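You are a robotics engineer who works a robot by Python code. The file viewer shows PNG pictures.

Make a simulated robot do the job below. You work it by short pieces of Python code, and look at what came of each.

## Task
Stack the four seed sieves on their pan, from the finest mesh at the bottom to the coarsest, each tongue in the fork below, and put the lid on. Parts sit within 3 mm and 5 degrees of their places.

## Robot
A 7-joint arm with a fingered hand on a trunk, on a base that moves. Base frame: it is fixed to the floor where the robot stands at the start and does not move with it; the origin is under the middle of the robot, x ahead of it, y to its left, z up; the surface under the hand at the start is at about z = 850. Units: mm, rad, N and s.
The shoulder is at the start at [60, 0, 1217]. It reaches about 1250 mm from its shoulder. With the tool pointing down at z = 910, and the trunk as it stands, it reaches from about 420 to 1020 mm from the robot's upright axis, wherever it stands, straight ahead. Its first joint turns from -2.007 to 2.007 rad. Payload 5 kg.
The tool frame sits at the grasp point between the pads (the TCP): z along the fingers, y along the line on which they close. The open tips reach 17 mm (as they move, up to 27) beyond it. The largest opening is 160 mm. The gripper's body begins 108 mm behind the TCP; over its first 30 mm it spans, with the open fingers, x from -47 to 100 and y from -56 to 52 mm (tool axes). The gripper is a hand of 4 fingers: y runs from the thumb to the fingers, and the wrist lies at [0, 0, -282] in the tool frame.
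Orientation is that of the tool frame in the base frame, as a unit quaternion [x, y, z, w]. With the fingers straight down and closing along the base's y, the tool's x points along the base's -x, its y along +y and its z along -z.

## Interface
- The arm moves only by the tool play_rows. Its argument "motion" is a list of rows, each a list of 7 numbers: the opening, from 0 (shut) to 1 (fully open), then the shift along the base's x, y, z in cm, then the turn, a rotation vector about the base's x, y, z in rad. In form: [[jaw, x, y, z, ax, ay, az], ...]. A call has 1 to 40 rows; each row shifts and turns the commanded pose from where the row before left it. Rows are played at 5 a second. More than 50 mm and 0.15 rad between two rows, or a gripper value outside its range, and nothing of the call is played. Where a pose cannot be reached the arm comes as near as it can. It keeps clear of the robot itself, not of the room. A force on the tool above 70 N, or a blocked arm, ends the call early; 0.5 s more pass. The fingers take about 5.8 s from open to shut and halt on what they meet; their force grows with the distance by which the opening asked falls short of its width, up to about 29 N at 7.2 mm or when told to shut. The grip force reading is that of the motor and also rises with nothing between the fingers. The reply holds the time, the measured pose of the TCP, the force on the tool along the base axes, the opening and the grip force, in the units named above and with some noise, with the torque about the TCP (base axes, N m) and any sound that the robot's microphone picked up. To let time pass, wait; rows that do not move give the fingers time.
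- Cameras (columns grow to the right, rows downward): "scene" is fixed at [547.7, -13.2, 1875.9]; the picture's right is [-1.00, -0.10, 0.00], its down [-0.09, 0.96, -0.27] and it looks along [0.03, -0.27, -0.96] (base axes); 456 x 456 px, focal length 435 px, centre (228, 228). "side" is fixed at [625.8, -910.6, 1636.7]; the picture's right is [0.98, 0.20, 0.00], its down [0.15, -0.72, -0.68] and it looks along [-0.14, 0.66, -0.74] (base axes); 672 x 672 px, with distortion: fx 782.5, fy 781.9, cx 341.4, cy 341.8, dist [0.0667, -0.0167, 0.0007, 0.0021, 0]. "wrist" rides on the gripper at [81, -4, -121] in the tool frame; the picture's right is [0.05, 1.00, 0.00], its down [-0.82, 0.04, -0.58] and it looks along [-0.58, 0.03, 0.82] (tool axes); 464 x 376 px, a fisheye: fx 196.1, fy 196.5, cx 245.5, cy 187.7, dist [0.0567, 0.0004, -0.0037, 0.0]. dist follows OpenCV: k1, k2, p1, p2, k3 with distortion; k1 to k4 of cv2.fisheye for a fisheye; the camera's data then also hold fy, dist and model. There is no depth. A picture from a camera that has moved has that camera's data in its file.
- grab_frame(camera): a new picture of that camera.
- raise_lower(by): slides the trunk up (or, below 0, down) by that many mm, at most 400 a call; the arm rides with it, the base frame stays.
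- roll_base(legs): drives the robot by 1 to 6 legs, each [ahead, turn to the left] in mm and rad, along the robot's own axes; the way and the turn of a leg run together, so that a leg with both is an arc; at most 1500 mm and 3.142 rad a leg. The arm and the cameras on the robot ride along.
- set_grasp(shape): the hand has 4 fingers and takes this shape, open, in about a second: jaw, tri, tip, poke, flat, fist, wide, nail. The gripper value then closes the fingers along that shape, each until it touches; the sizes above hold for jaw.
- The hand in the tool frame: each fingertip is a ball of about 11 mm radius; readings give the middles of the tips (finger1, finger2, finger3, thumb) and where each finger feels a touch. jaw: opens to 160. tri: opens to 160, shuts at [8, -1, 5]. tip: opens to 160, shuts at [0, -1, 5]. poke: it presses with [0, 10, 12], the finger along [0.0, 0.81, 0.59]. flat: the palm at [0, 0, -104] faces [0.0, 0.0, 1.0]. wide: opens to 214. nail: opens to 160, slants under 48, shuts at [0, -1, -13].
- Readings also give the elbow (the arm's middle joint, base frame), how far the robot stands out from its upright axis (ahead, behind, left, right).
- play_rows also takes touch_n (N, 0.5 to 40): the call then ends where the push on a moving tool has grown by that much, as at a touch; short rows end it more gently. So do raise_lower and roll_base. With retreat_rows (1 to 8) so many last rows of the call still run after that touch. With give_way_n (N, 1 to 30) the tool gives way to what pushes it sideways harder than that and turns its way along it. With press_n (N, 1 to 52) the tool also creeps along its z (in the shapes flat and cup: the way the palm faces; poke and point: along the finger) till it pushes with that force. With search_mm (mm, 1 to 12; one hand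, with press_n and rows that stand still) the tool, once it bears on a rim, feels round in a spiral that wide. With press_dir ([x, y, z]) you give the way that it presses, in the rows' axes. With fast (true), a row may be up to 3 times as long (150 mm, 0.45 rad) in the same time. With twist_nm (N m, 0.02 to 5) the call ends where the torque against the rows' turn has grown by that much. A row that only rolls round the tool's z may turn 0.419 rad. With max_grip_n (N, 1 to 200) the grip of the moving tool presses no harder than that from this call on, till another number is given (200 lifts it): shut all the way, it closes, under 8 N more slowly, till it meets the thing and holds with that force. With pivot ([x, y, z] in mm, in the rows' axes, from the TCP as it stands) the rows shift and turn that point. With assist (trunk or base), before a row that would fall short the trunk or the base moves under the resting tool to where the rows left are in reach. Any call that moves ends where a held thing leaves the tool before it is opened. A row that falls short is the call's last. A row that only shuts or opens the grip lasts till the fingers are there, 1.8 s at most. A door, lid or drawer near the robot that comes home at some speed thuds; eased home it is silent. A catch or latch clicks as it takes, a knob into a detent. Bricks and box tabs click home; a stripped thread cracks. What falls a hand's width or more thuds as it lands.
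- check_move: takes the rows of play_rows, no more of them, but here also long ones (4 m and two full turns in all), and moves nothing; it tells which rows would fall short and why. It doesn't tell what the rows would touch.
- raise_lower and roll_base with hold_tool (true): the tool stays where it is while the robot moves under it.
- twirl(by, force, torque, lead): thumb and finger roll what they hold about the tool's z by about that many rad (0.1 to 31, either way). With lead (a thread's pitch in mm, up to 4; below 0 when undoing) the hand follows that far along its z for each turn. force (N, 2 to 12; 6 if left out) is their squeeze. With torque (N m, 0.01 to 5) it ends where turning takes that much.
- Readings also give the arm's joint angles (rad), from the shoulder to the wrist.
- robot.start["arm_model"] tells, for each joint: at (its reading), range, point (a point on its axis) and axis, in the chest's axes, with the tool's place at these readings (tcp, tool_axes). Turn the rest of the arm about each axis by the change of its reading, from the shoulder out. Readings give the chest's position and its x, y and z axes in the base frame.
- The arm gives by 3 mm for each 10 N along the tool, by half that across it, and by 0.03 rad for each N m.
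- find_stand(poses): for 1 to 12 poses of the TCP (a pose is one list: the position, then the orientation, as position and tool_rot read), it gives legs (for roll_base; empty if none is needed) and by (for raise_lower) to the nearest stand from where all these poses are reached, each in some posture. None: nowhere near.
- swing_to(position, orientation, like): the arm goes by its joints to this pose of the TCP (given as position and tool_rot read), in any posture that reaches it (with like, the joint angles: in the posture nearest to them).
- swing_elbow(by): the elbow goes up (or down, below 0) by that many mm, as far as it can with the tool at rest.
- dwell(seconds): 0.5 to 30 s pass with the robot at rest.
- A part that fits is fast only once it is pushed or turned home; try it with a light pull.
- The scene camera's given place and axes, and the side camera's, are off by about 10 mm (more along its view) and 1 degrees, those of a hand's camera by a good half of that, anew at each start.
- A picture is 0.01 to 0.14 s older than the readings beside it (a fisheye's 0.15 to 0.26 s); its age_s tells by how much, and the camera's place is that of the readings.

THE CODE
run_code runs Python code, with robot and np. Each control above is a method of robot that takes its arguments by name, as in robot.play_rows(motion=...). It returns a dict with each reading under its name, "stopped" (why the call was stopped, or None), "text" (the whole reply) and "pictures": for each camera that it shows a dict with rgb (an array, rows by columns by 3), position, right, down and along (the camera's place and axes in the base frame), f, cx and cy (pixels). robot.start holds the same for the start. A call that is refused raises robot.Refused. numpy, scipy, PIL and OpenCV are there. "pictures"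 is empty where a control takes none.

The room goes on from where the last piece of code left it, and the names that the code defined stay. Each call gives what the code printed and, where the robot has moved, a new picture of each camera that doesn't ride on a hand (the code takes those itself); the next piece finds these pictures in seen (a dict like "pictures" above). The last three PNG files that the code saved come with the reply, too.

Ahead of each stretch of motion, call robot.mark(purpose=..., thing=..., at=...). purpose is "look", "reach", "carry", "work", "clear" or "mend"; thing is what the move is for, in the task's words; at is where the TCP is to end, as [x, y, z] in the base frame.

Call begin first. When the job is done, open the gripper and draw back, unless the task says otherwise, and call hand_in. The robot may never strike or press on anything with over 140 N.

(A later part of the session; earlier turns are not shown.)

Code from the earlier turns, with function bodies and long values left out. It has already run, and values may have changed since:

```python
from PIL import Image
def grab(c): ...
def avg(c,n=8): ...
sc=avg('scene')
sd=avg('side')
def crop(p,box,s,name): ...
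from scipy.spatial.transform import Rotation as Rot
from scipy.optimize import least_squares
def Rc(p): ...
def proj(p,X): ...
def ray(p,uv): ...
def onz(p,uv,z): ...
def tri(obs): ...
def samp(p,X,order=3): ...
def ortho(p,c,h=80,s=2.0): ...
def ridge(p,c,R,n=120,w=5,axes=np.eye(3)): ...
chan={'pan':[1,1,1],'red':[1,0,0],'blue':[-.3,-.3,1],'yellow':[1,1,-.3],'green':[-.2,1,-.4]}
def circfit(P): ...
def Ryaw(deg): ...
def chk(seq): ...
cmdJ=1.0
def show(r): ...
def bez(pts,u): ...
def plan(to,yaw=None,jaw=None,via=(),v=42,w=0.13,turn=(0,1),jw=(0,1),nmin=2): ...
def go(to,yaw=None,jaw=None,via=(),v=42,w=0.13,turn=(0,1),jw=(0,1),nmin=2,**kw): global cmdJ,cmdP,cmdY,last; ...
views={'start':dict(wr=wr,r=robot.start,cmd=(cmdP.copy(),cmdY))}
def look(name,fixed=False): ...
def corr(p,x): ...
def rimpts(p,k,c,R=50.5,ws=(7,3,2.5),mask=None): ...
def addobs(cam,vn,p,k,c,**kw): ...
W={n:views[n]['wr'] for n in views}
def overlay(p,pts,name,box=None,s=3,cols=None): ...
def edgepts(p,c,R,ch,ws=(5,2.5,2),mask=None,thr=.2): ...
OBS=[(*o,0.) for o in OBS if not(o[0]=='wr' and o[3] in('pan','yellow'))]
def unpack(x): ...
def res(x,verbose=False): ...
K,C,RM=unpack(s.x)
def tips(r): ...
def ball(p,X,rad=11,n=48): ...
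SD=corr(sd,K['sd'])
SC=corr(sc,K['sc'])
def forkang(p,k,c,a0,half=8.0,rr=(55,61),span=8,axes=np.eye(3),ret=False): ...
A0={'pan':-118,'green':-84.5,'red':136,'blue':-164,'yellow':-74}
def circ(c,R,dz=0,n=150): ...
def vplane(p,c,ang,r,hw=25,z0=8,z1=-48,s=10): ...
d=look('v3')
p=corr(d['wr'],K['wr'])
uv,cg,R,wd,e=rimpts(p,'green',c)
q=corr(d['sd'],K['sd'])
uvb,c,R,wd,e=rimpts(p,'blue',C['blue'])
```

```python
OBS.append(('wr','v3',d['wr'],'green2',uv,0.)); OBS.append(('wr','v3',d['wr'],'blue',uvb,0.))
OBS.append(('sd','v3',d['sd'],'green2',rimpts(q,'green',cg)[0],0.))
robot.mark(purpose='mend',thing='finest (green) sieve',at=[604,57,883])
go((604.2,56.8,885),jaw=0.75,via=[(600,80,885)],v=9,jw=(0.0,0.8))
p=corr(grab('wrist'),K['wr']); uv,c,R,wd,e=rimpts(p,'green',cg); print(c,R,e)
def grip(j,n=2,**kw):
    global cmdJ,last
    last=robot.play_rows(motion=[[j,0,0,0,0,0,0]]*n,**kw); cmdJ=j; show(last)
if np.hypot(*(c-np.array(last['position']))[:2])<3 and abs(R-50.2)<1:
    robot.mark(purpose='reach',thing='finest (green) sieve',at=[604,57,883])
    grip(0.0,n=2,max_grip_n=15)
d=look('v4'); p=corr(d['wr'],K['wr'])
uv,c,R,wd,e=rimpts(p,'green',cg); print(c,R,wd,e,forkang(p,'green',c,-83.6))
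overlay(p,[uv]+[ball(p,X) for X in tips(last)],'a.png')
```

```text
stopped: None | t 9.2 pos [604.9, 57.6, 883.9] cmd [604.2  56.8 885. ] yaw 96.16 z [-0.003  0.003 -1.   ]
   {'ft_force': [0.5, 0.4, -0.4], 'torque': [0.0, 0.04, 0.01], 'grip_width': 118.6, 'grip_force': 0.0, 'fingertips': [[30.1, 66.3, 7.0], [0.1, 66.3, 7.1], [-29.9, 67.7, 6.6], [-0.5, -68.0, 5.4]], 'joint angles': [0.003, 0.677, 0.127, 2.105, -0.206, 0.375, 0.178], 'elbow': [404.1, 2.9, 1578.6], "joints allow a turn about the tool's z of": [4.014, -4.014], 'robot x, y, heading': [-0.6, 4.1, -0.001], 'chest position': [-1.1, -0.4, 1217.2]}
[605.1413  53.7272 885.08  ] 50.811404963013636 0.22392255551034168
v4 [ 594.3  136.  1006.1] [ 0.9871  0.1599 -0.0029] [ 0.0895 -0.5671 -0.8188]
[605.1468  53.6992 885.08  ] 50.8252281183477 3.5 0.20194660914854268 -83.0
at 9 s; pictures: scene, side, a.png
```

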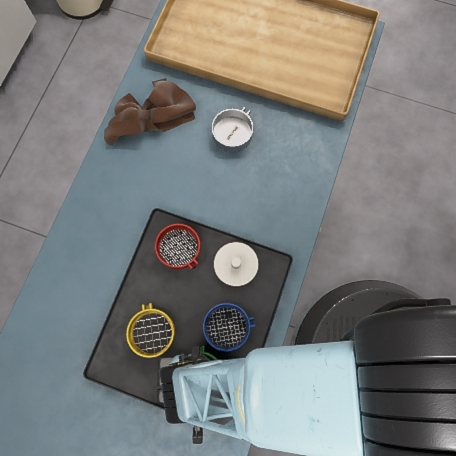

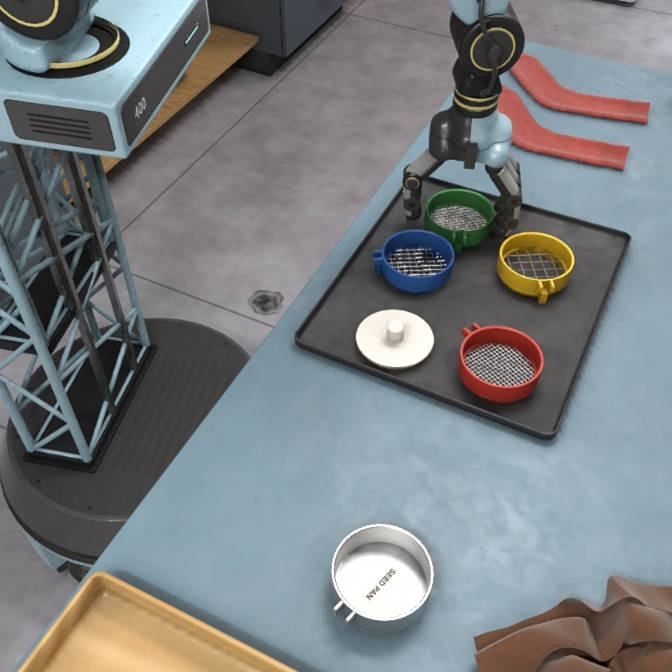

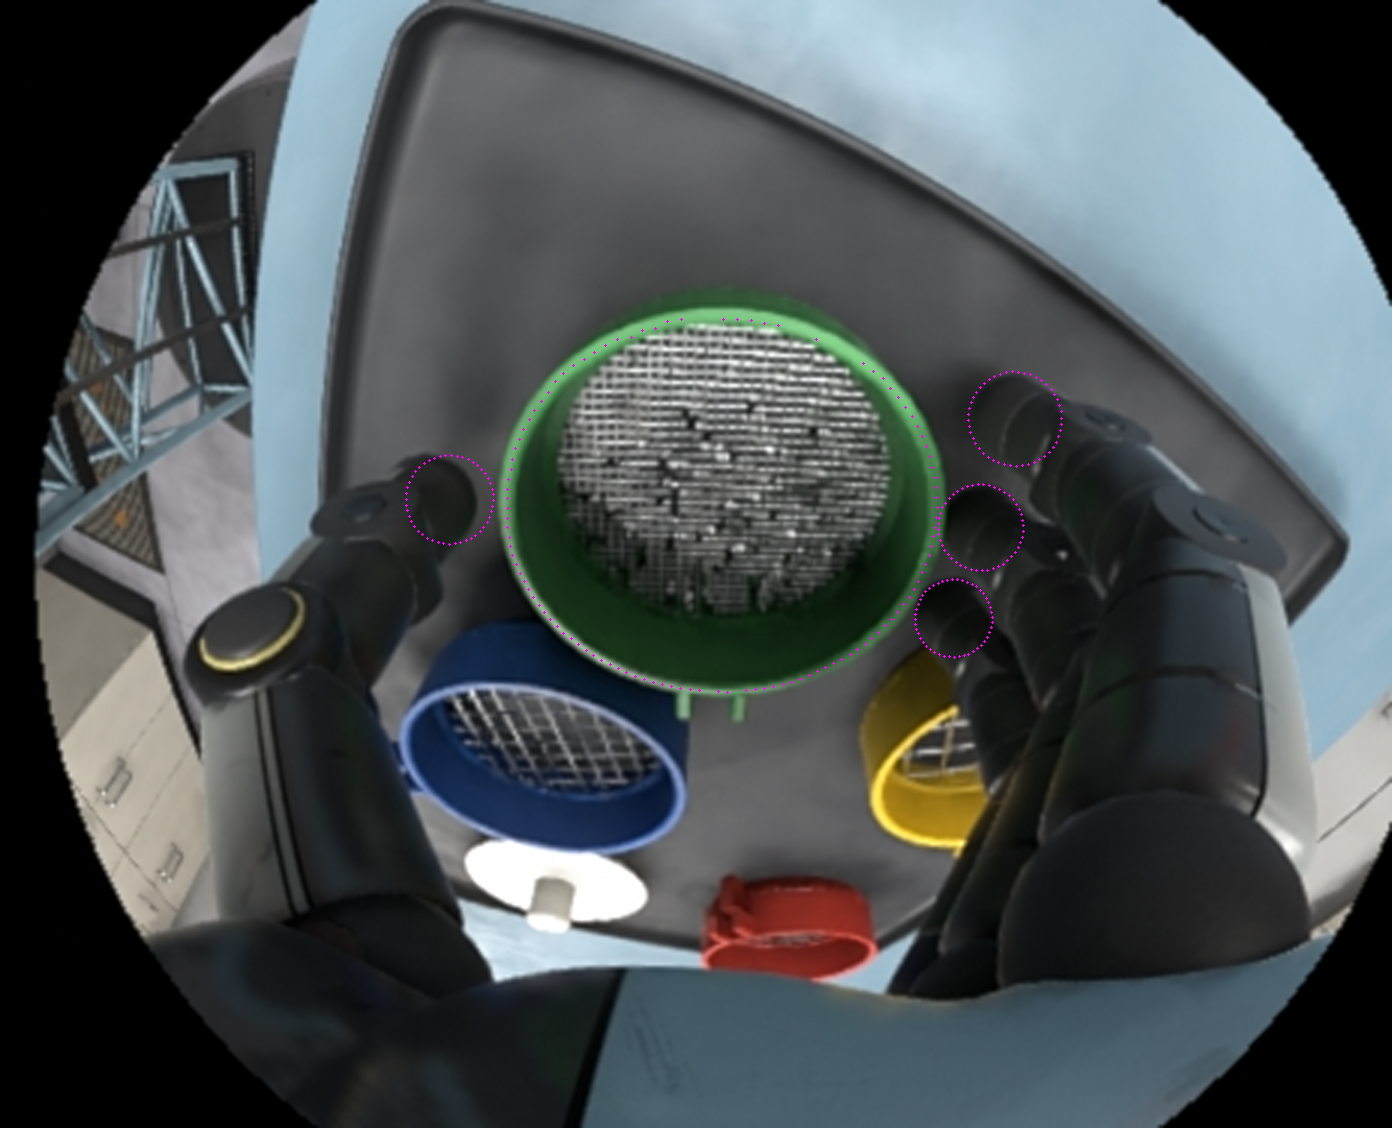

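```python
OBS.append(('wr','v4',d['wr'],'green2',uv,0.)); OBS.append(('wr','v4',d['wr'],'blue',rimpts(p,'blue',C['blue'])[0],0.))
OBS.append(('sd','v4',d['sd'],'green2',rimpts(corr(d['sd'],K['sd']),'green',cg)[0],0.))
C['green2']=cg.copy(); chan['green2']=chan['green']
ZG={'pan':'pan','lid':'lid'}
def shift(p,y):
    q=dict(p); q['position']=p['position']+y[:3]; R2=Rc(p)@Rot.from_rotvec(y[3:]).as_matrix().T; q['right'],q['down'],q['along']=R2; return q
V={}
def bundle(verbose=True):
    global K,C,RM,V
    nm=sorted({o[3] for o in OBS}); zs=sorted({ZG.get(k,'tray') for k in nm}); vs=sorted({o[1] for o in OBS if o[0]=='wr'})
    def un(x):
        i=19+2*len(nm); z=dict(zip(zs,x[i:])); i+=len(zs)
        return dict(wr=x[:6],sc=x[6:12],sd=x[12:18]),{k:np.array([x[19+2*j],x[20+2*j],z[ZG.get(k,'tray')]]) for j,k in enumerate(nm)},x[18],{v:x[i+6*j:i+6*j+6] for j,v in enumerate(vs)}
    def res(x,vb=False):
        K,C,R,V=un(x); out=[]
        for cam,vn,p,k,uv,dr in OBS:
            q=corr(p,K[cam]); q=shift(q,V[vn]) if cam=='wr' else q
            P=onz(q,uv,C[k][2]); e=np.hypot(*(P-C[k])[:,:2].T)-R-dr
            if k=='lid': e=e-e.mean()*.9
            sg=max(1.2,np.linalg.norm(C[k]-p['position'])/p['f']*1.0)
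            if vb: print(cam,vn,k,(circfit(P)[0]-[*C[k][:2],R+dr]).round(2))
            out.append(e/sg)
        out+=[K['wr']/[4,4,6,.012,.012,.012],K['sc']/[7,7,14,.012,.012,.012],K['sd']/[7,7,14,.012,.012,.012]]+[V[v]/[1,1,1,.002,.002,.002] for v in vs]
        out.append([(C['blue'][2]-885)/1.5])
        return np.concatenate(out)
    x0=np.r_[K['wr'],K['sc'],K['sd'],RM,np.concatenate([C[k][:2] for k in nm]),[[C[k][2] for k in nm if ZG.get(k,'tray')==z][0] for z in zs],np.concatenate([V.get(v,np.zeros(6)) for v in vs])]
    s=least_squares(res,x0,x_scale='jac'); res(s.x,verbose)
    K,C2,RM,V=un(s.x); C.update(C2); print(K,RM); print({k:v.round(1) for k,v in C2.items()})
    for v in vs: print(v,V[v])
bundle()
def wcam(vn): return shift(corr(views[vn]['wr'],K['wr']),V.get(vn,np.zeros(6)))
for n,v in views.items():
    R=Rot.from_quat(v['r']['tool_rot']); print(n,(v['wr']['position']+V[n][:3]-R.apply([81,-4.4,-121.5])-v['cmd'][0]).round(1),(np.array(v['r']['position'])-v['cmd'][0]).round(1))
```

```text
sc s pan [0.14 0.1  0.33]
sd s pan [0.12 0.   0.25]
sc s red [0.04 0.1  0.09]
sd s red [-0.18 -0.08 -0.09]
sc s blue [-0.13  0.04  0.09]
sd s blue [-0.09 -0.15 -0.11]
sc s yellow [-0.02 -0.04  0.  ]
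sd s yellow [-0.01  0.01 -0.09]
sc s green [ 0.1  -0.26  0.17]
sd s green [ 0.16  0.22 -0.15]
wr v1 red [ 0.3   0.32 -0.66]
wr v2 green [-0.09 -0.06  0.07]
wr v2 blue [-0.11  0.19 -0.06]
wr v2 red [ 0.48  0.15 -0.11]
wr start pan [ 0.1  -0.12  0.26]
wr v1 pan [-0.17  0.07  0.21]
sc s lid [-0.22  0.09  0.58]
sd s lid [-0.13 -0.03  0.27]
wr v1 lid [ 0.24 -0.06  0.47]
wr v2 lid [0.18 0.   1.13]
wr v3 green2 [-0.07  0.03  0.02]
wr v3 blue [ 0.07 -0.02  0.01]
sd v3 green2 [-0.09  0.11 -0.46]
wr v4 green2 [-0.1  -0.08  0.09]
wr v4 blue [ 0.12  0.1  -0.07]
sd v4 green2 [ 0.18  0.35 -0.31]
{'wr': array([-1.5409,  2.4029,  9.3109, -0.0004, -0.0171,  0.0109]), 'sc': array([0.4076, 0.6763, 2.4751, 0.0058, 0.0019, 0.0042]), 'sd': array([-2.7347,  3.5703,  1.5274,  0.0035, -0.0003,  0.0109])} 50.49548018359863
{'blue': array([555.6, -53.6, 885.2]), 'green': array([588.7,  84. , 885.2]), 'green2': array([602.9,  57.4, 885.2]), 'lid': array([ 548.4, -201.3,  860.3]), 'pan': array([ 591.4, -543.2,  882. ]), 'red': array([ 688.2, -226.2,  885.2]), 'yellow': array([721.8, -23.3, 885.2])}
start [ 0.2326  0.952  -0.3447  0.0007  0.0005  0.0011]
v1 [-0.3531 -1.3401 -0.0652 -0.0017 -0.0003  0.007 ]
v2 [ 1.5598 -0.9541  0.06    0.0003 -0.0002 -0.0041]
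v3 [-0.445  -0.2783  0.998  -0.0005 -0.0004 -0.0013]
v4 [-0.9069  1.6774 -0.7618  0.001  -0.0001 -0.0022]
start [ 0.4  0.7 -0.1] [-0.7  0.8 -1.3]
v1 [ 0.6 -0.9  0.3] [ 1.   0.4 -0.2]
v2 [ 2.5  0.7 -0.6] [ 1.9  1.7 -1.3]
v3 [ 1.   0.3 -0.6] [-0.1  0.4 -3.1]
v4 [ 1.9  1.1 -1.4] [ 0.7  0.8 -1.1]
at 9 s; pictures: none, as the robot has not moved
```

```python
robot.mark(purpose='reach',thing='finest (green) sieve',at=[604,57,884])
grip(0.0,n=2,max_grip_n=15)
d=look('v5'); p=corr(d['wr'],K['wr'])
uv,c,R,wd,e=rimpts(p,'green',cg); print(c,R,wd,e,forkang(p,'green',c,-83.6))
overlay(p,[uv]+[ball(p,X) for X in tips(last)],'a.png')
crop(d['sd'],(380,150,540,280),7,'b.png')
```

```text
stopped: None | t 11.7 pos [604.9, 57.6, 883.9] cmd [604.2  56.8 885. ] yaw 96.16 z [-0.003  0.003 -1.   ]
   {'ft_force': [0.3, 0.1, 0.3], 'mean force': [0.03, 0.04, -0.25], 'torque': [0.0, -0.04, -0.04], 'grip_width': 89.8, 'grip_force': 15.4, 'fingertips': [[30.5, 50.5, 6.5], [-0.4, 59.5, 6.4], [-29.5, 50.9, 5.8], [-0.8, -63.7, 4.3]], 'touch': [[27.1, 43.1, 6.2], [-1.2, 51.0, 5.9], [-27.2, 43.4, 6.1], [-1.3, -52.8, 3.4]], 'joint angles': [0.003, 0.677, 0.126, 2.105, -0.206, 0.374, 0.18], 'elbow': [404.1, 2.9, 1578.6], "joints allow a turn about the tool's z of": [4.014, -4.014], 'robot x, y, heading': [-0.6, 4.1, -0.001], 'chest position': [-1.2, -0.4, 1217.2]}
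v5 [ 594.2  136.1 1006.1] [ 0.9872  0.1598 -0.0021] [ 0.0901 -0.5672 -0.8186]
[600.0394  53.9796 885.08  ] 51.18636613110042 3.6 0.2888749518677791 -82.9
at 12 s; pictures: scene, side, a.png, b.png
```

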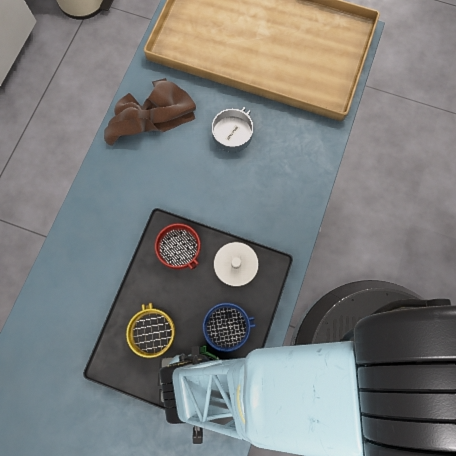

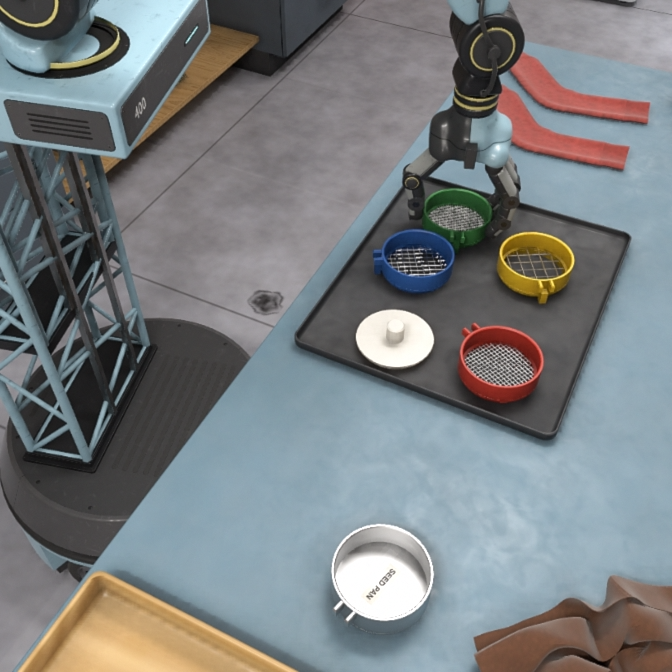

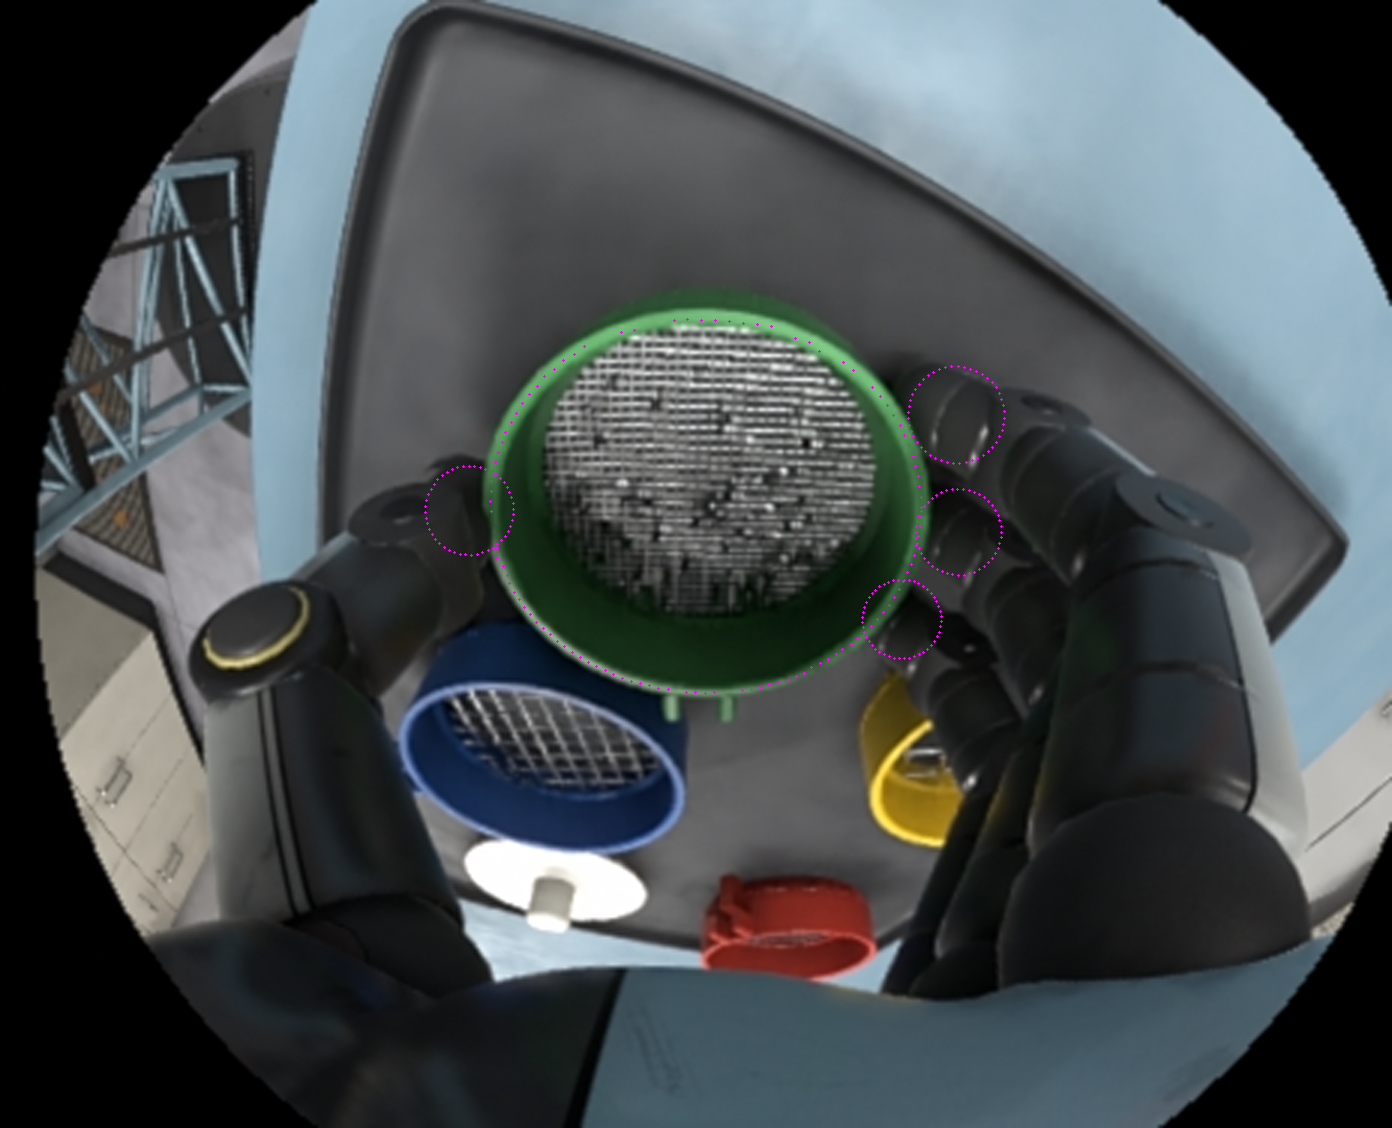

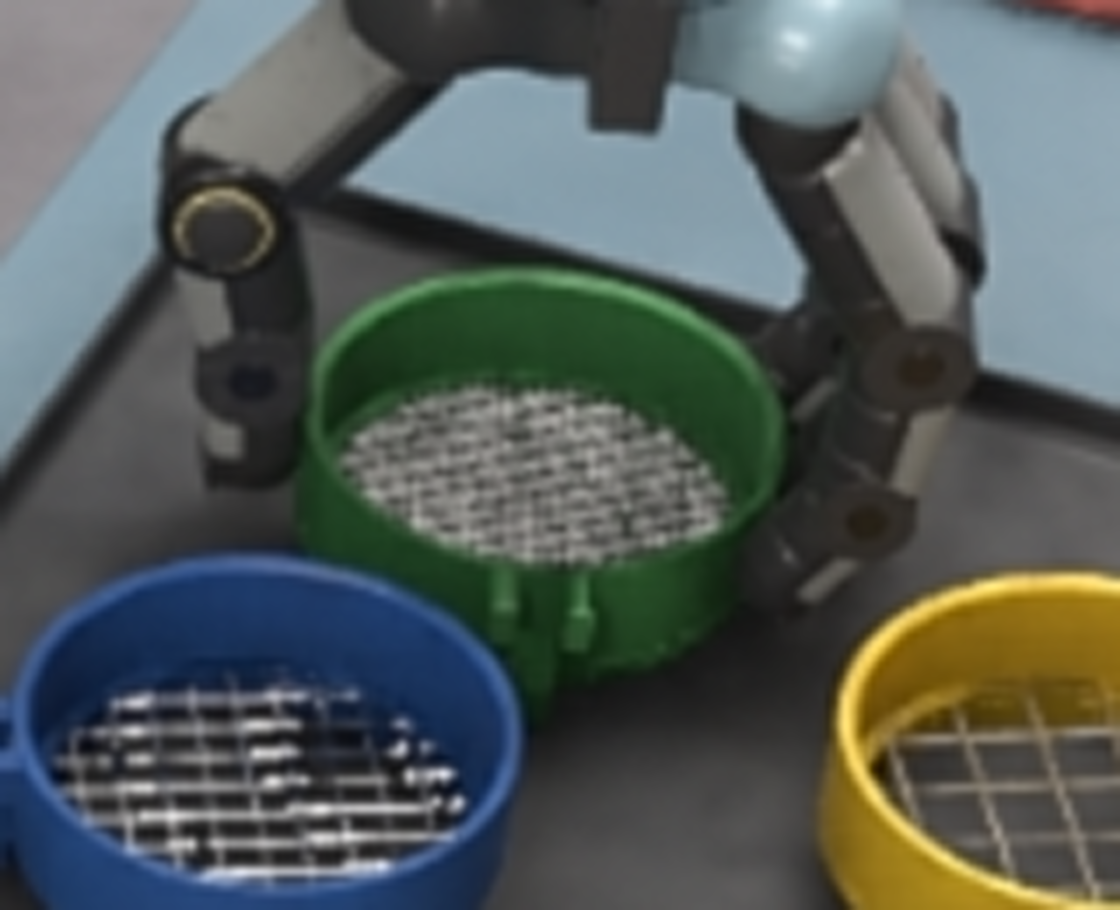

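```python
robot.mark(purpose='carry',thing='finest (green) sieve',at=[594,-544,907])
go((593.7,-544.3,932),yaw=59.6,via=[(604,57,990),(604,57,1000),(594,-544,1000),(594,-544,985)])
d=look('g1'); p=corr(d['wr'],K['wr'])
crop(p,(100,60,400,300),4,'a.png')
crop(d['sd'],(290,470,480,660),6,'b.png')
```

```text
stopped: None | t 16.0 pos [594.2, -543.5, 930.7] cmd [ 593.7 -544.3  932. ] yaw 59.84 z [-0.    -0.007 -1.   ]
   {'ft_force': [0.7, 0.0, -0.2], 'torque': [-0.02, -0.02, 0.01], 'grip_width': 89.6, 'grip_force': 14.8, 'fingertips': [[30.1, 48.8, 7.0], [-0.4, 59.5, 6.4], [-30.6, 51.4, 7.0], [-0.8, -63.7, 4.3]], 'touch': [[27.7, 41.9, 6.6], [-1.0, 50.7, 5.9], [-27.2, 42.9, 6.5], [-1.6, -53.7, 4.1]], 'joint angles': [0.81, 0.86, 0.026, 1.501, -0.035, 0.775, -0.241], 'elbow': [343.7, -295.5, 1512.2], "joints allow a turn about the tool's z of": [3.84, -3.316], 'robot x, y, heading': [-0.6, 4.1, -0.001], 'chest position': [-1.4, -0.6, 1217.4]}
g1 [ 632.3 -471.1 1051.7] [ 0.889 -0.458  0.003] [-0.2646 -0.5188 -0.8129]
at 16 s; pictures: scene, side, a.png, b.png
```

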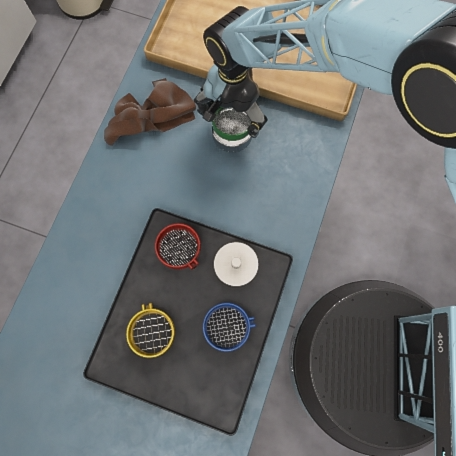

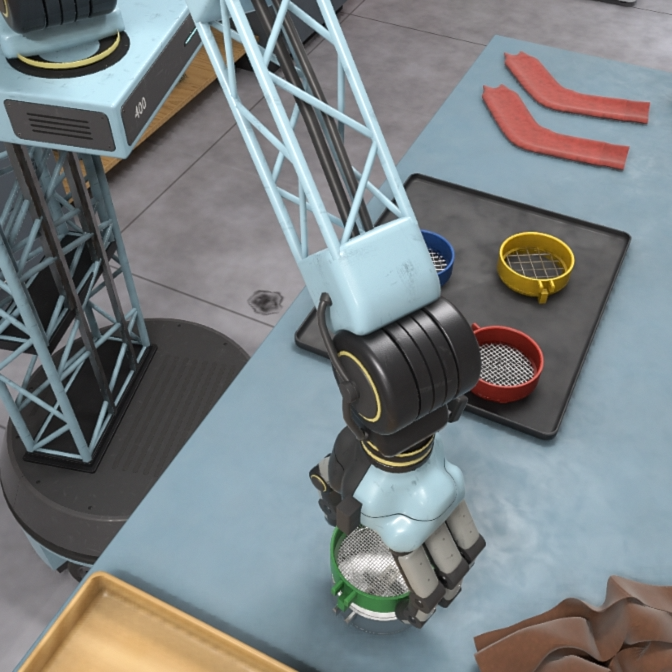

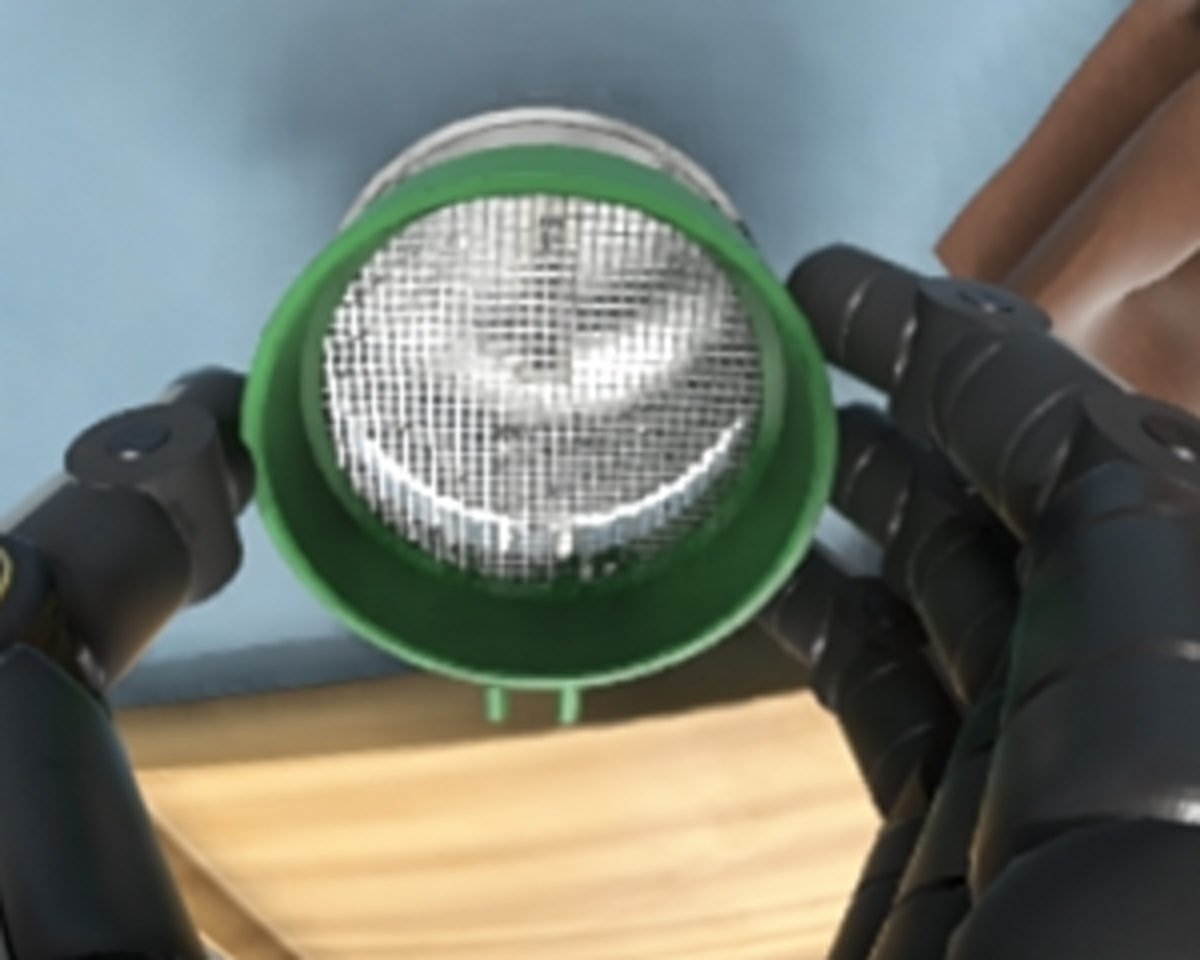

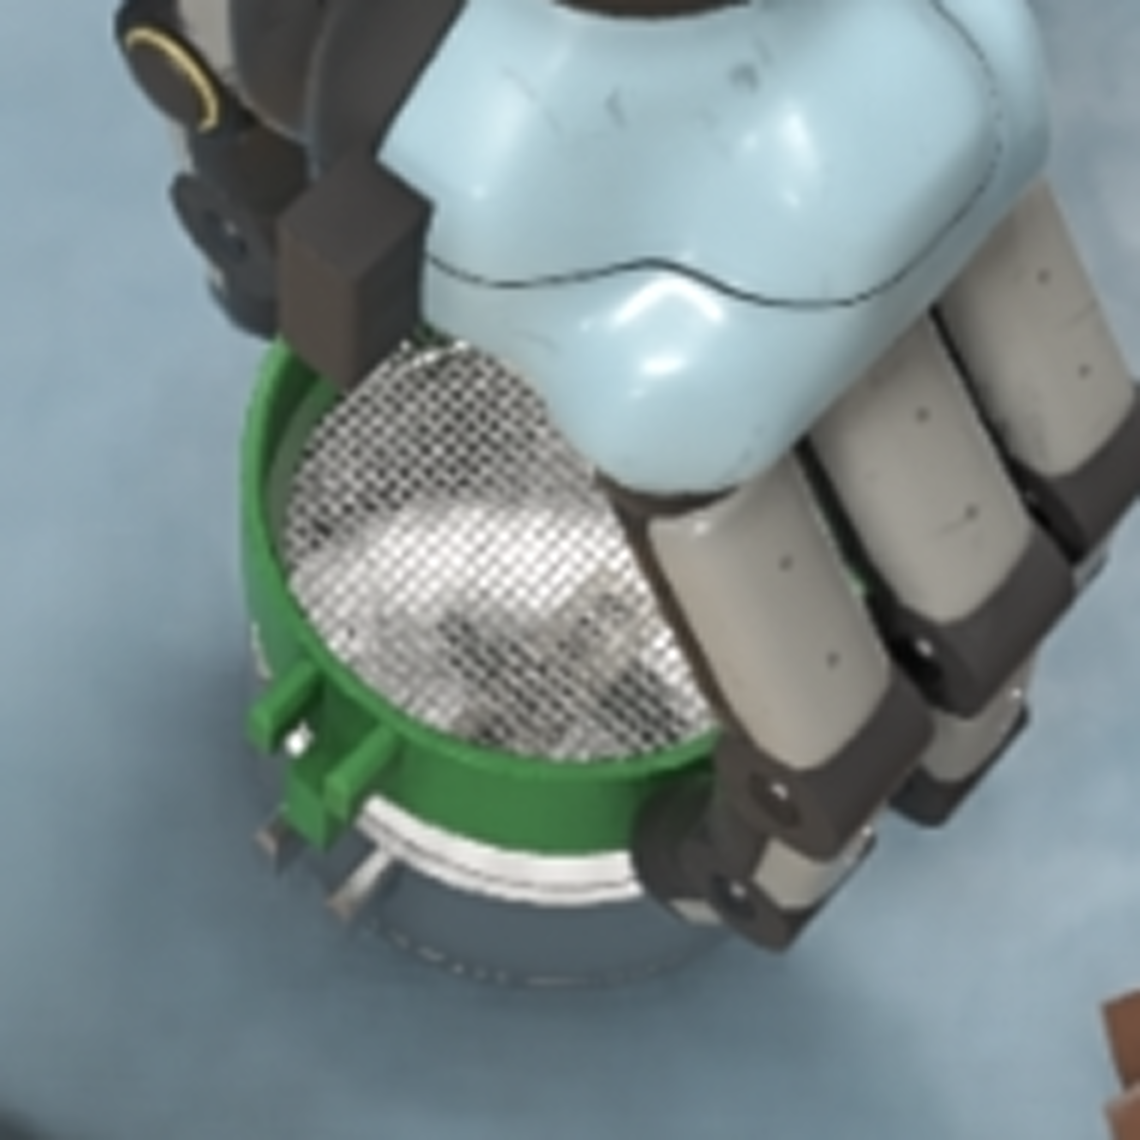

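```python
RO=52.0; RI=49.0; HW=26.0
CH={'green':[-.5,1,-.5],'red':[1,-.5,-.5],'blue':[-.7,-.3,1],'yellow':[.5,.5,-1]}
def arc(p,c,R,angs,ch=None,sign=-1,w=2.5,ax=np.eye(3),thr=.15):
    a=np.radians(angs); r=R+np.arange(-w,w+.01,.1); D=np.c_[np.cos(a),np.sin(a),0*a]@ax
    X=np.array(c)+D[:,None]*r[None,:,None]; I=samp(p,X.reshape(-1,3)).reshape(len(a),len(r),3); G=np.gradient(I,axis=1)
    g=np.linalg.norm(G,axis=2) if ch is None else sign*(G@np.array(ch,float))
    j=g.argmax(1); i=np.arange(len(a)); ok=(g[i,j]>thr)&(j>0)&(j<len(r)-1)
    return proj(p,X[i,j][ok])
def cres(p,uv,c,n,R):
    d=ray(p,uv); t=((c-p['position'])@n)/(d@n); return np.linalg.norm(p['position']+d*t[:,None]-c,axis=1)-R
rg=lambda a,b,s=2:np.arange(a,b+.1,s)
def held(vn,k,below,bch,c0=None,h=None,draw=True,pan_arc=(22,98)):
    d=views[vn]; pw0=corr(d['wr'],K['wr']); ps=corr(d['sd'],K['sd'])
    R=Rot.from_quat(d['r']['tool_rot'])
    c=np.array(d['r']['position'])+R.apply([-.5,-3,-1]) if c0 is None else np.array(c0,float)
    x=np.r_[c,0,0,np.zeros(6),HW]
    for w in(4,2.5,1.8):
        ax=Rot.from_rotvec([x[3],x[4],0]).as_matrix().T; n=ax[2]; c=x[:3]; pw=shift(pw0,x[5:11]); ch=CH[k]; H=x[11]
        E=[('w',0,RO,arc(pw,c,RO,np.r_[rg(158,226),rg(254,322),rg(112,135),rg(-20,10)],ch,-1,w,ax)),
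           ('w',0,RI,arc(pw,c,RI,rg(36,84),ch,1,w,ax)),
           ('w',1,RO,arc(pw,c-n*H,RO,rg(25,95),ch,-1,w,ax)),
           ('s',0,RI,arc(ps,c,RI,rg(222,292),ch,1,w,ax)),
           ('s',1,RO,arc(ps,c-n*H,RO,rg(252,285),ch,-1,w,ax)),
           ('s',0,RO,arc(ps,c,RO,rg(170,192),ch,-1,w,ax)),
           ('w',2,RO,arc(pw,below,RO,rg(*pan_arc),bch,-1,w))]
        def f(x,parts=False):
            n=Rot.from_rotvec([x[3],x[4],0]).apply([0,0,1]); pw=shift(pw0,x[5:11])
            o=[cres(pw if cam=='w' else ps,uv,below if m==2 else x[:3]-n*x[11]*m,np.array([0,0,1.]) if m==2 else n,Rr) for cam,m,Rr,uv in E]
            if parts: return o
            return np.concatenate(o+[x[5:11]/[1.5,1.5,1,.002,.002,.003],x[3:5]/.03,[(x[11]-HW)/1.]])
        s=least_squares(f,x,x_scale='jac',loss='soft_l1'); x=s.x
    print('centre',x[:3].round(2),'tilt deg',np.degrees(x[3:5]).round(2),'view',x[5:11].round(4),'H',x[11].round(1),[(len(o),round(float(np.median(o)),2)) for o in f(x,True)])
    ax=Rot.from_rotvec([x[3],x[4],0]).as_matrix().T; n=ax[2]; c=x[:3]; pw=shift(pw0,x[5:11])
    print('skirt - below',(c-n*33-below).round(2),'fork',forkang(pw,k,c,-120,axes=ax),forkang(ps,k,c,-120,axes=ax))
    if draw:
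        for p,cam,nm,box,sc_ in((pw,'w','a.png',(150,70,330,260),6),(ps,'s','b.png',None,8)):
            if box is None:
                u=proj(ps,c)[0].astype(int); box=(u[0]-70,u[1]-45,u[0]+45,u[1]+85)
            overlay(p,[e[3] for e in E if e[0]==cam]+[proj(p,circ(below,50.5))],nm,box,sc_,cols=[(255,0,255)]*sum(e[0]==cam for e in E)+[(255,128,0)])
    return c,ax,pw,ps
c,ax,pw,ps=held('g1','green',C['pan'],[1,1,1])
```

```text
centre [ 590.4  -543.24  927.95] tilt deg [-0.42  0.81] view [ 1.1794 -2.3495 -5.3043  0.0001  0.0001  0.0004] H 26.6 [(98, -0.01), (25, -0.06), (36, 0.09), (36, 0.01), (17, -0.01), (12, -0.19), (37, -0.01)]
skirt - below [-1.45 -0.27 12.96] fork -119.4 -119.2
at 16 s; pictures: a.png, b.png
```

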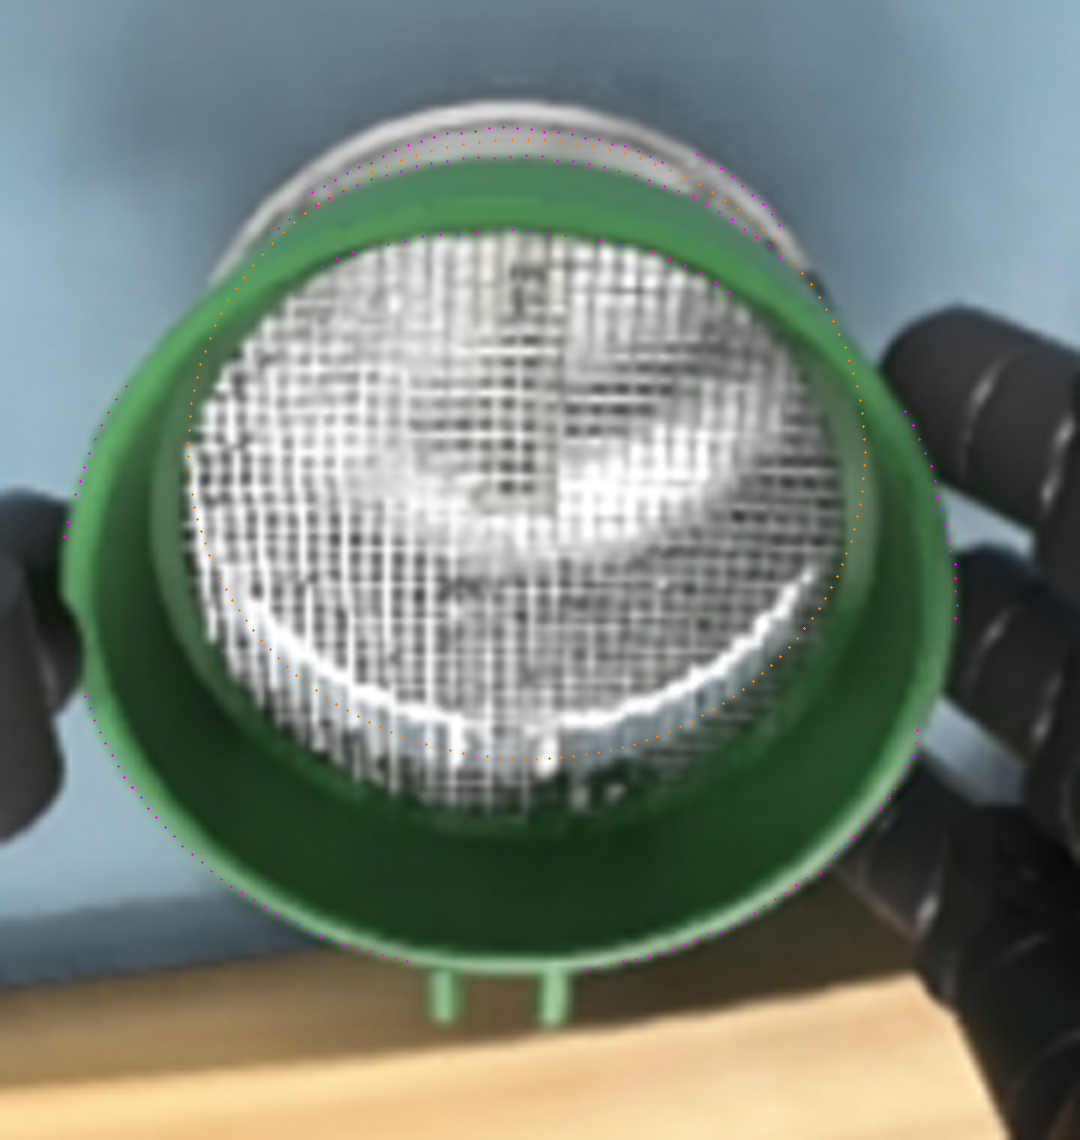

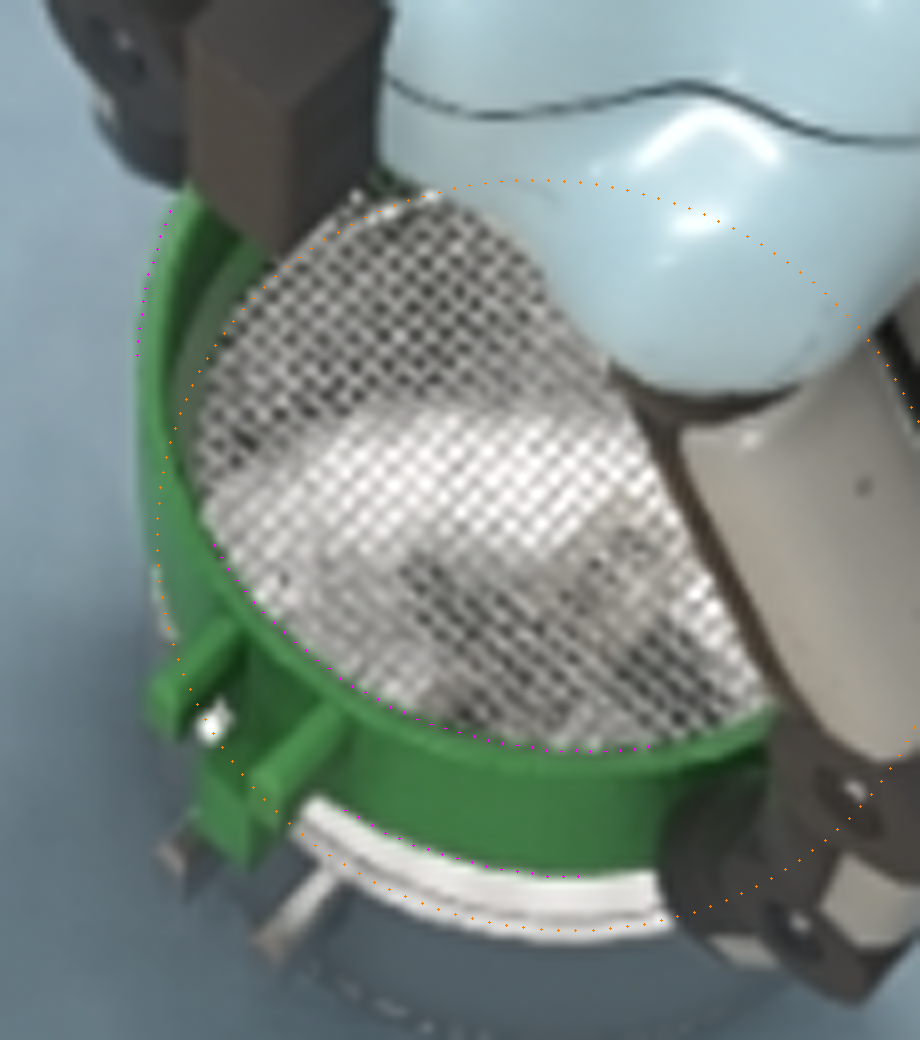

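```python
def ridgearc(p,c,R,angs,ch,w=5):
    a=np.radians(angs); r=R+np.arange(-w,w+.01,.1); out=[]
    from scipy.ndimage import gaussian_filter1d
    for t in a:
        tt=t+np.radians(np.arange(-3,3.1,1)); X=np.array(c)+np.c_[np.cos(tt),np.sin(tt),0*tt][:,None]*r[None,:,None]
        g=gaussian_filter1d((samp(p,X.reshape(-1,3),1)@np.array(ch,float)).reshape(len(tt),-1).mean(0),8); j=g.argmax()
        if 0<j<len(r)-1: out.append(np.array(c)+r[j]*np.array([np.cos(t),np.sin(t),0]))
    return proj(p,np.array(out))
p=corr(views['g1']['wr'],K['wr'])
u1=arc(p,C['pan'],53,rg(14,108),[1,0,-.6],-1,5); u2=ridgearc(p,C['pan'],49,np.r_[rg(190,224),rg(256,294)],[1,1,1],6)
overlay(p,[u1,u2,proj(p,circ(C['pan'],50.5))],'a.png',(150,70,330,260),6,cols=[(255,0,255),(255,0,0),(255,128,0)])
for z in(878,880,882,884):
    f=lambda x:np.r_[cres(p,u1,np.r_[x,z],np.array([0,0,1.]),52),cres(p,u2,np.r_[x,z],np.array([0,0,1.]),50.5)]
    s=least_squares(f,C['pan'][:2],loss='soft_l1'); print(z,s.x,s.cost)
```

```text
878 [ 589.5441 -538.9905] 45.503448992752375
880 [ 589.5715 -538.2933] 13.350672523144755
882 [ 589.7984 -537.5724] 1.871664994391787
884 [ 589.9719 -536.8445] 18.71562192437552
at 16 s; pictures: a.png
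```

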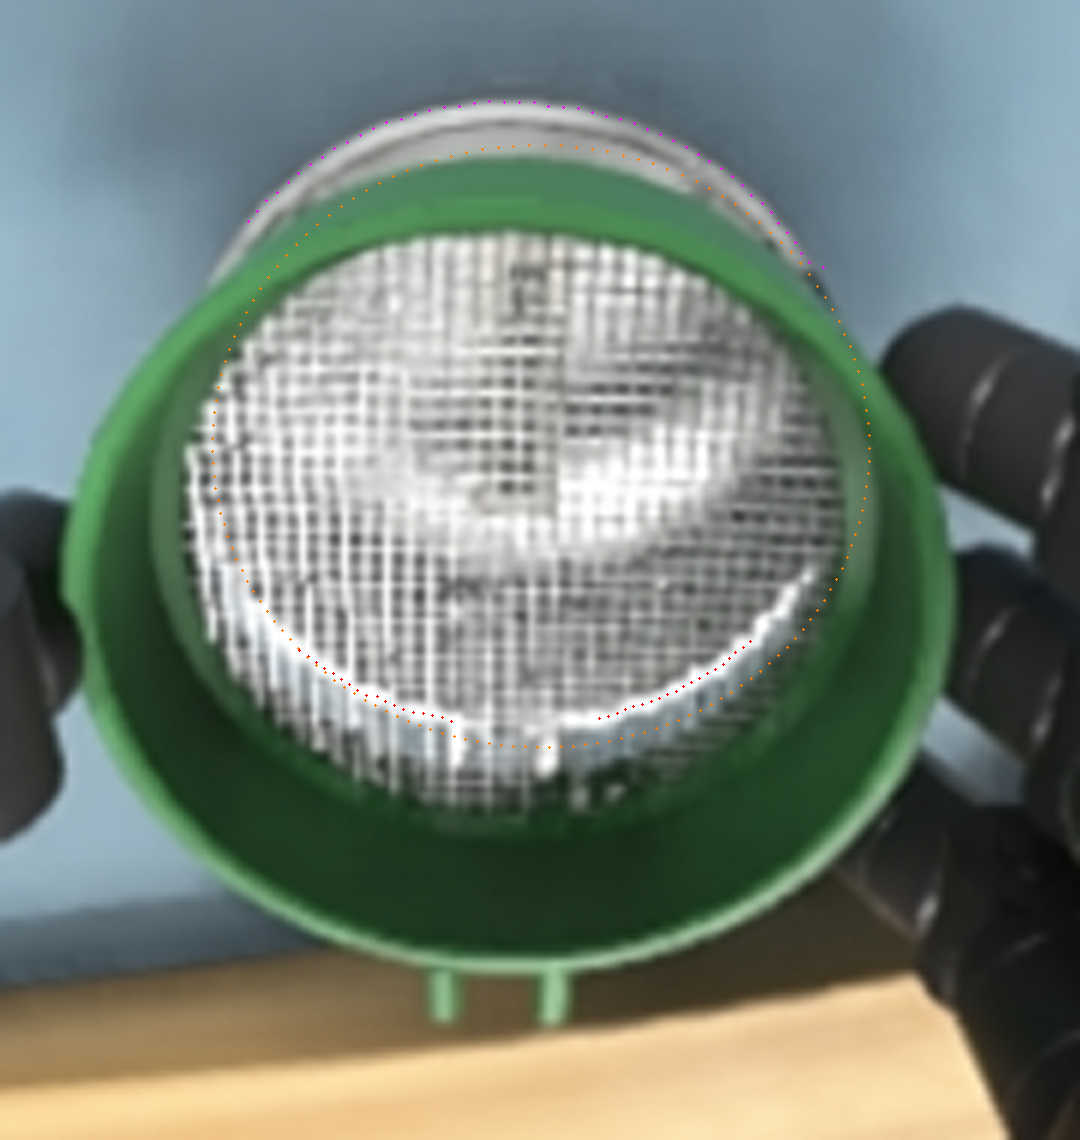

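```python
Z=np.array([0,0,1.])
def held(vn,k,below,bk,v0=(1.6,-5.6,0),c0=None,draw=True,use_side=True,barc=(20,100)):
    d=views[vn]; pw0=corr(d['wr'],K['wr']); ps=corr(d['sd'],K['sd'])
    R=Rot.from_quat(d['r']['tool_rot'])
    c=np.array(d['r']['position'])+R.apply([-.5,-3,-1])+v0 if c0 is None else np.array(c0,float)
    x=np.r_[c,0,0,v0,np.zeros(3),HW]
    for w in(4,2.5,1.8):
        ax=Rot.from_rotvec([x[3],x[4],0]).as_matrix().T; n=ax[2]; c=x[:3]; pw=shift(pw0,x[5:11]); ch=CH[k]; H=x[11]
        E=[('w',0,RO,arc(pw,c,RO,np.r_[rg(158,226),rg(254,322),rg(112,135),rg(-20,10)],ch,-1,w,ax)),
           ('w',0,RI,arc(pw,c,RI,rg(36,84),ch,1,w,ax)),
           ('w',1,RO,arc(pw,c-n*H,RO,rg(25,95),ch,-1,w,ax)),
           ('w',2,RO,arc(pw,below,RO,rg(*barc),[1,0,-.6] if bk=='pan' else CH[bk],-1,w))]
        if bk=='pan': E+=[('w',2,50.5,ridgearc(pw,below,50.5,np.r_[rg(190,224),rg(256,294)],[1,1,1],4))]
        else: E+=[('w',2,RO,arc(pw,below,RO,np.r_[rg(196,224),rg(256,288)],CH[bk],-1,w))]
        if use_side: E+=[('s',0,RI,arc(ps,c,RI,rg(222,292),ch,1,w+1,ax)),
           ('s',1,RO,arc(ps,c-n*H,RO,rg(252,285),ch,-1,w+1,ax)),
           ('s',0,RO,arc(ps,c,RO,rg(170,192),ch,-1,w+1,ax))]
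        def f(x,parts=False):
            n=Rot.from_rotvec([x[3],x[4],0]).apply([0,0,1]); pw=shift(pw0,x[5:11])
            o=[cres(pw if cam=='w' else ps,uv,below if m==2 else x[:3]-n*x[11]*m,Z if m==2 else n,Rr) if len(uv) else np.zeros(1) for cam,m,Rr,uv in E]
            if parts: return o
            return np.concatenate(o+[x[5:11]/[5,5,2,.002,.002,.003],x[3:5]/.03,[(x[11]-HW)/1.]])
        s=least_squares(f,x,x_scale='jac',loss='soft_l1',f_scale=.5); x=s.x
    print('centre',x[:3].round(2),'tilt deg',np.degrees(x[3:5]).round(2),'view',x[5:11].round(4),'H',x[11].round(1),[(len(o),round(float(np.median(o)),2)) for o in f(x,True)])
    ax=Rot.from_rotvec([x[3],x[4],0]).as_matrix().T; n=ax[2]; c=x[:3]; pw=shift(pw0,x[5:11])
    print('skirt - below',(c-n*33-below).round(2),'fork',forkang(pw,k,c,-120,axes=ax),forkang(ps,k,c,-120,axes=ax))
    if draw:
        for p,cam,nm,box,sc_ in((pw,'w','a.png',(150,70,330,260),6),(ps,'s','b.png',None,8)):
            if box is None:
                u=proj(ps,c)[0].astype(int); box=(u[0]-75,u[1]-45,u[0]+45,u[1]+90)
            overlay(p,[e[3] for e in E if e[0]==cam]+[proj(p,circ(below,50.5))],nm,box,sc_,cols=[(255,0,255)]*sum(e[0]==cam for e in E)+[(255,128,0)])
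    return c,ax,pw,ps
held('g1','green',C['pan'],'pan',use_side=False)
c,ax,pw,ps=held('g1','green',C['pan'],'pan'); print(forkang(pw,'pan',C['pan'],-120),forkang(corr(sd,K['sd']),'pan',C['pan'],-120))
```

```text
centre [ 590.67 -546.37  933.46] tilt deg [-0.56  0.5 ] view [ 1.6218 -5.5797  0.1357 -0.     -0.      0.0001] H 26.4 [(98, -0.0), (25, -0.09), (36, 0.1), (41, 0.0), (38, 0.0)]
skirt - below [-1.01 -3.48 18.47] fork -119.3 -119.3
centre [ 591.02 -546.12  933.85] tilt deg [-0.6   0.62] view [ 1.9371 -5.3776  0.3682 -0.0005  0.0008  0.0002] H 26.0 [(98, -0.1), (25, -0.2), (36, 0.0), (41, 0.2), (38, 0.1), (36, -0.1), (17, -0.0), (12, -0.3)]
skirt - below [-0.73 -3.26 18.86] fork -119.3 -119.3
-119.7 -120.1
at 16 s; pictures: a.png, b.png
```

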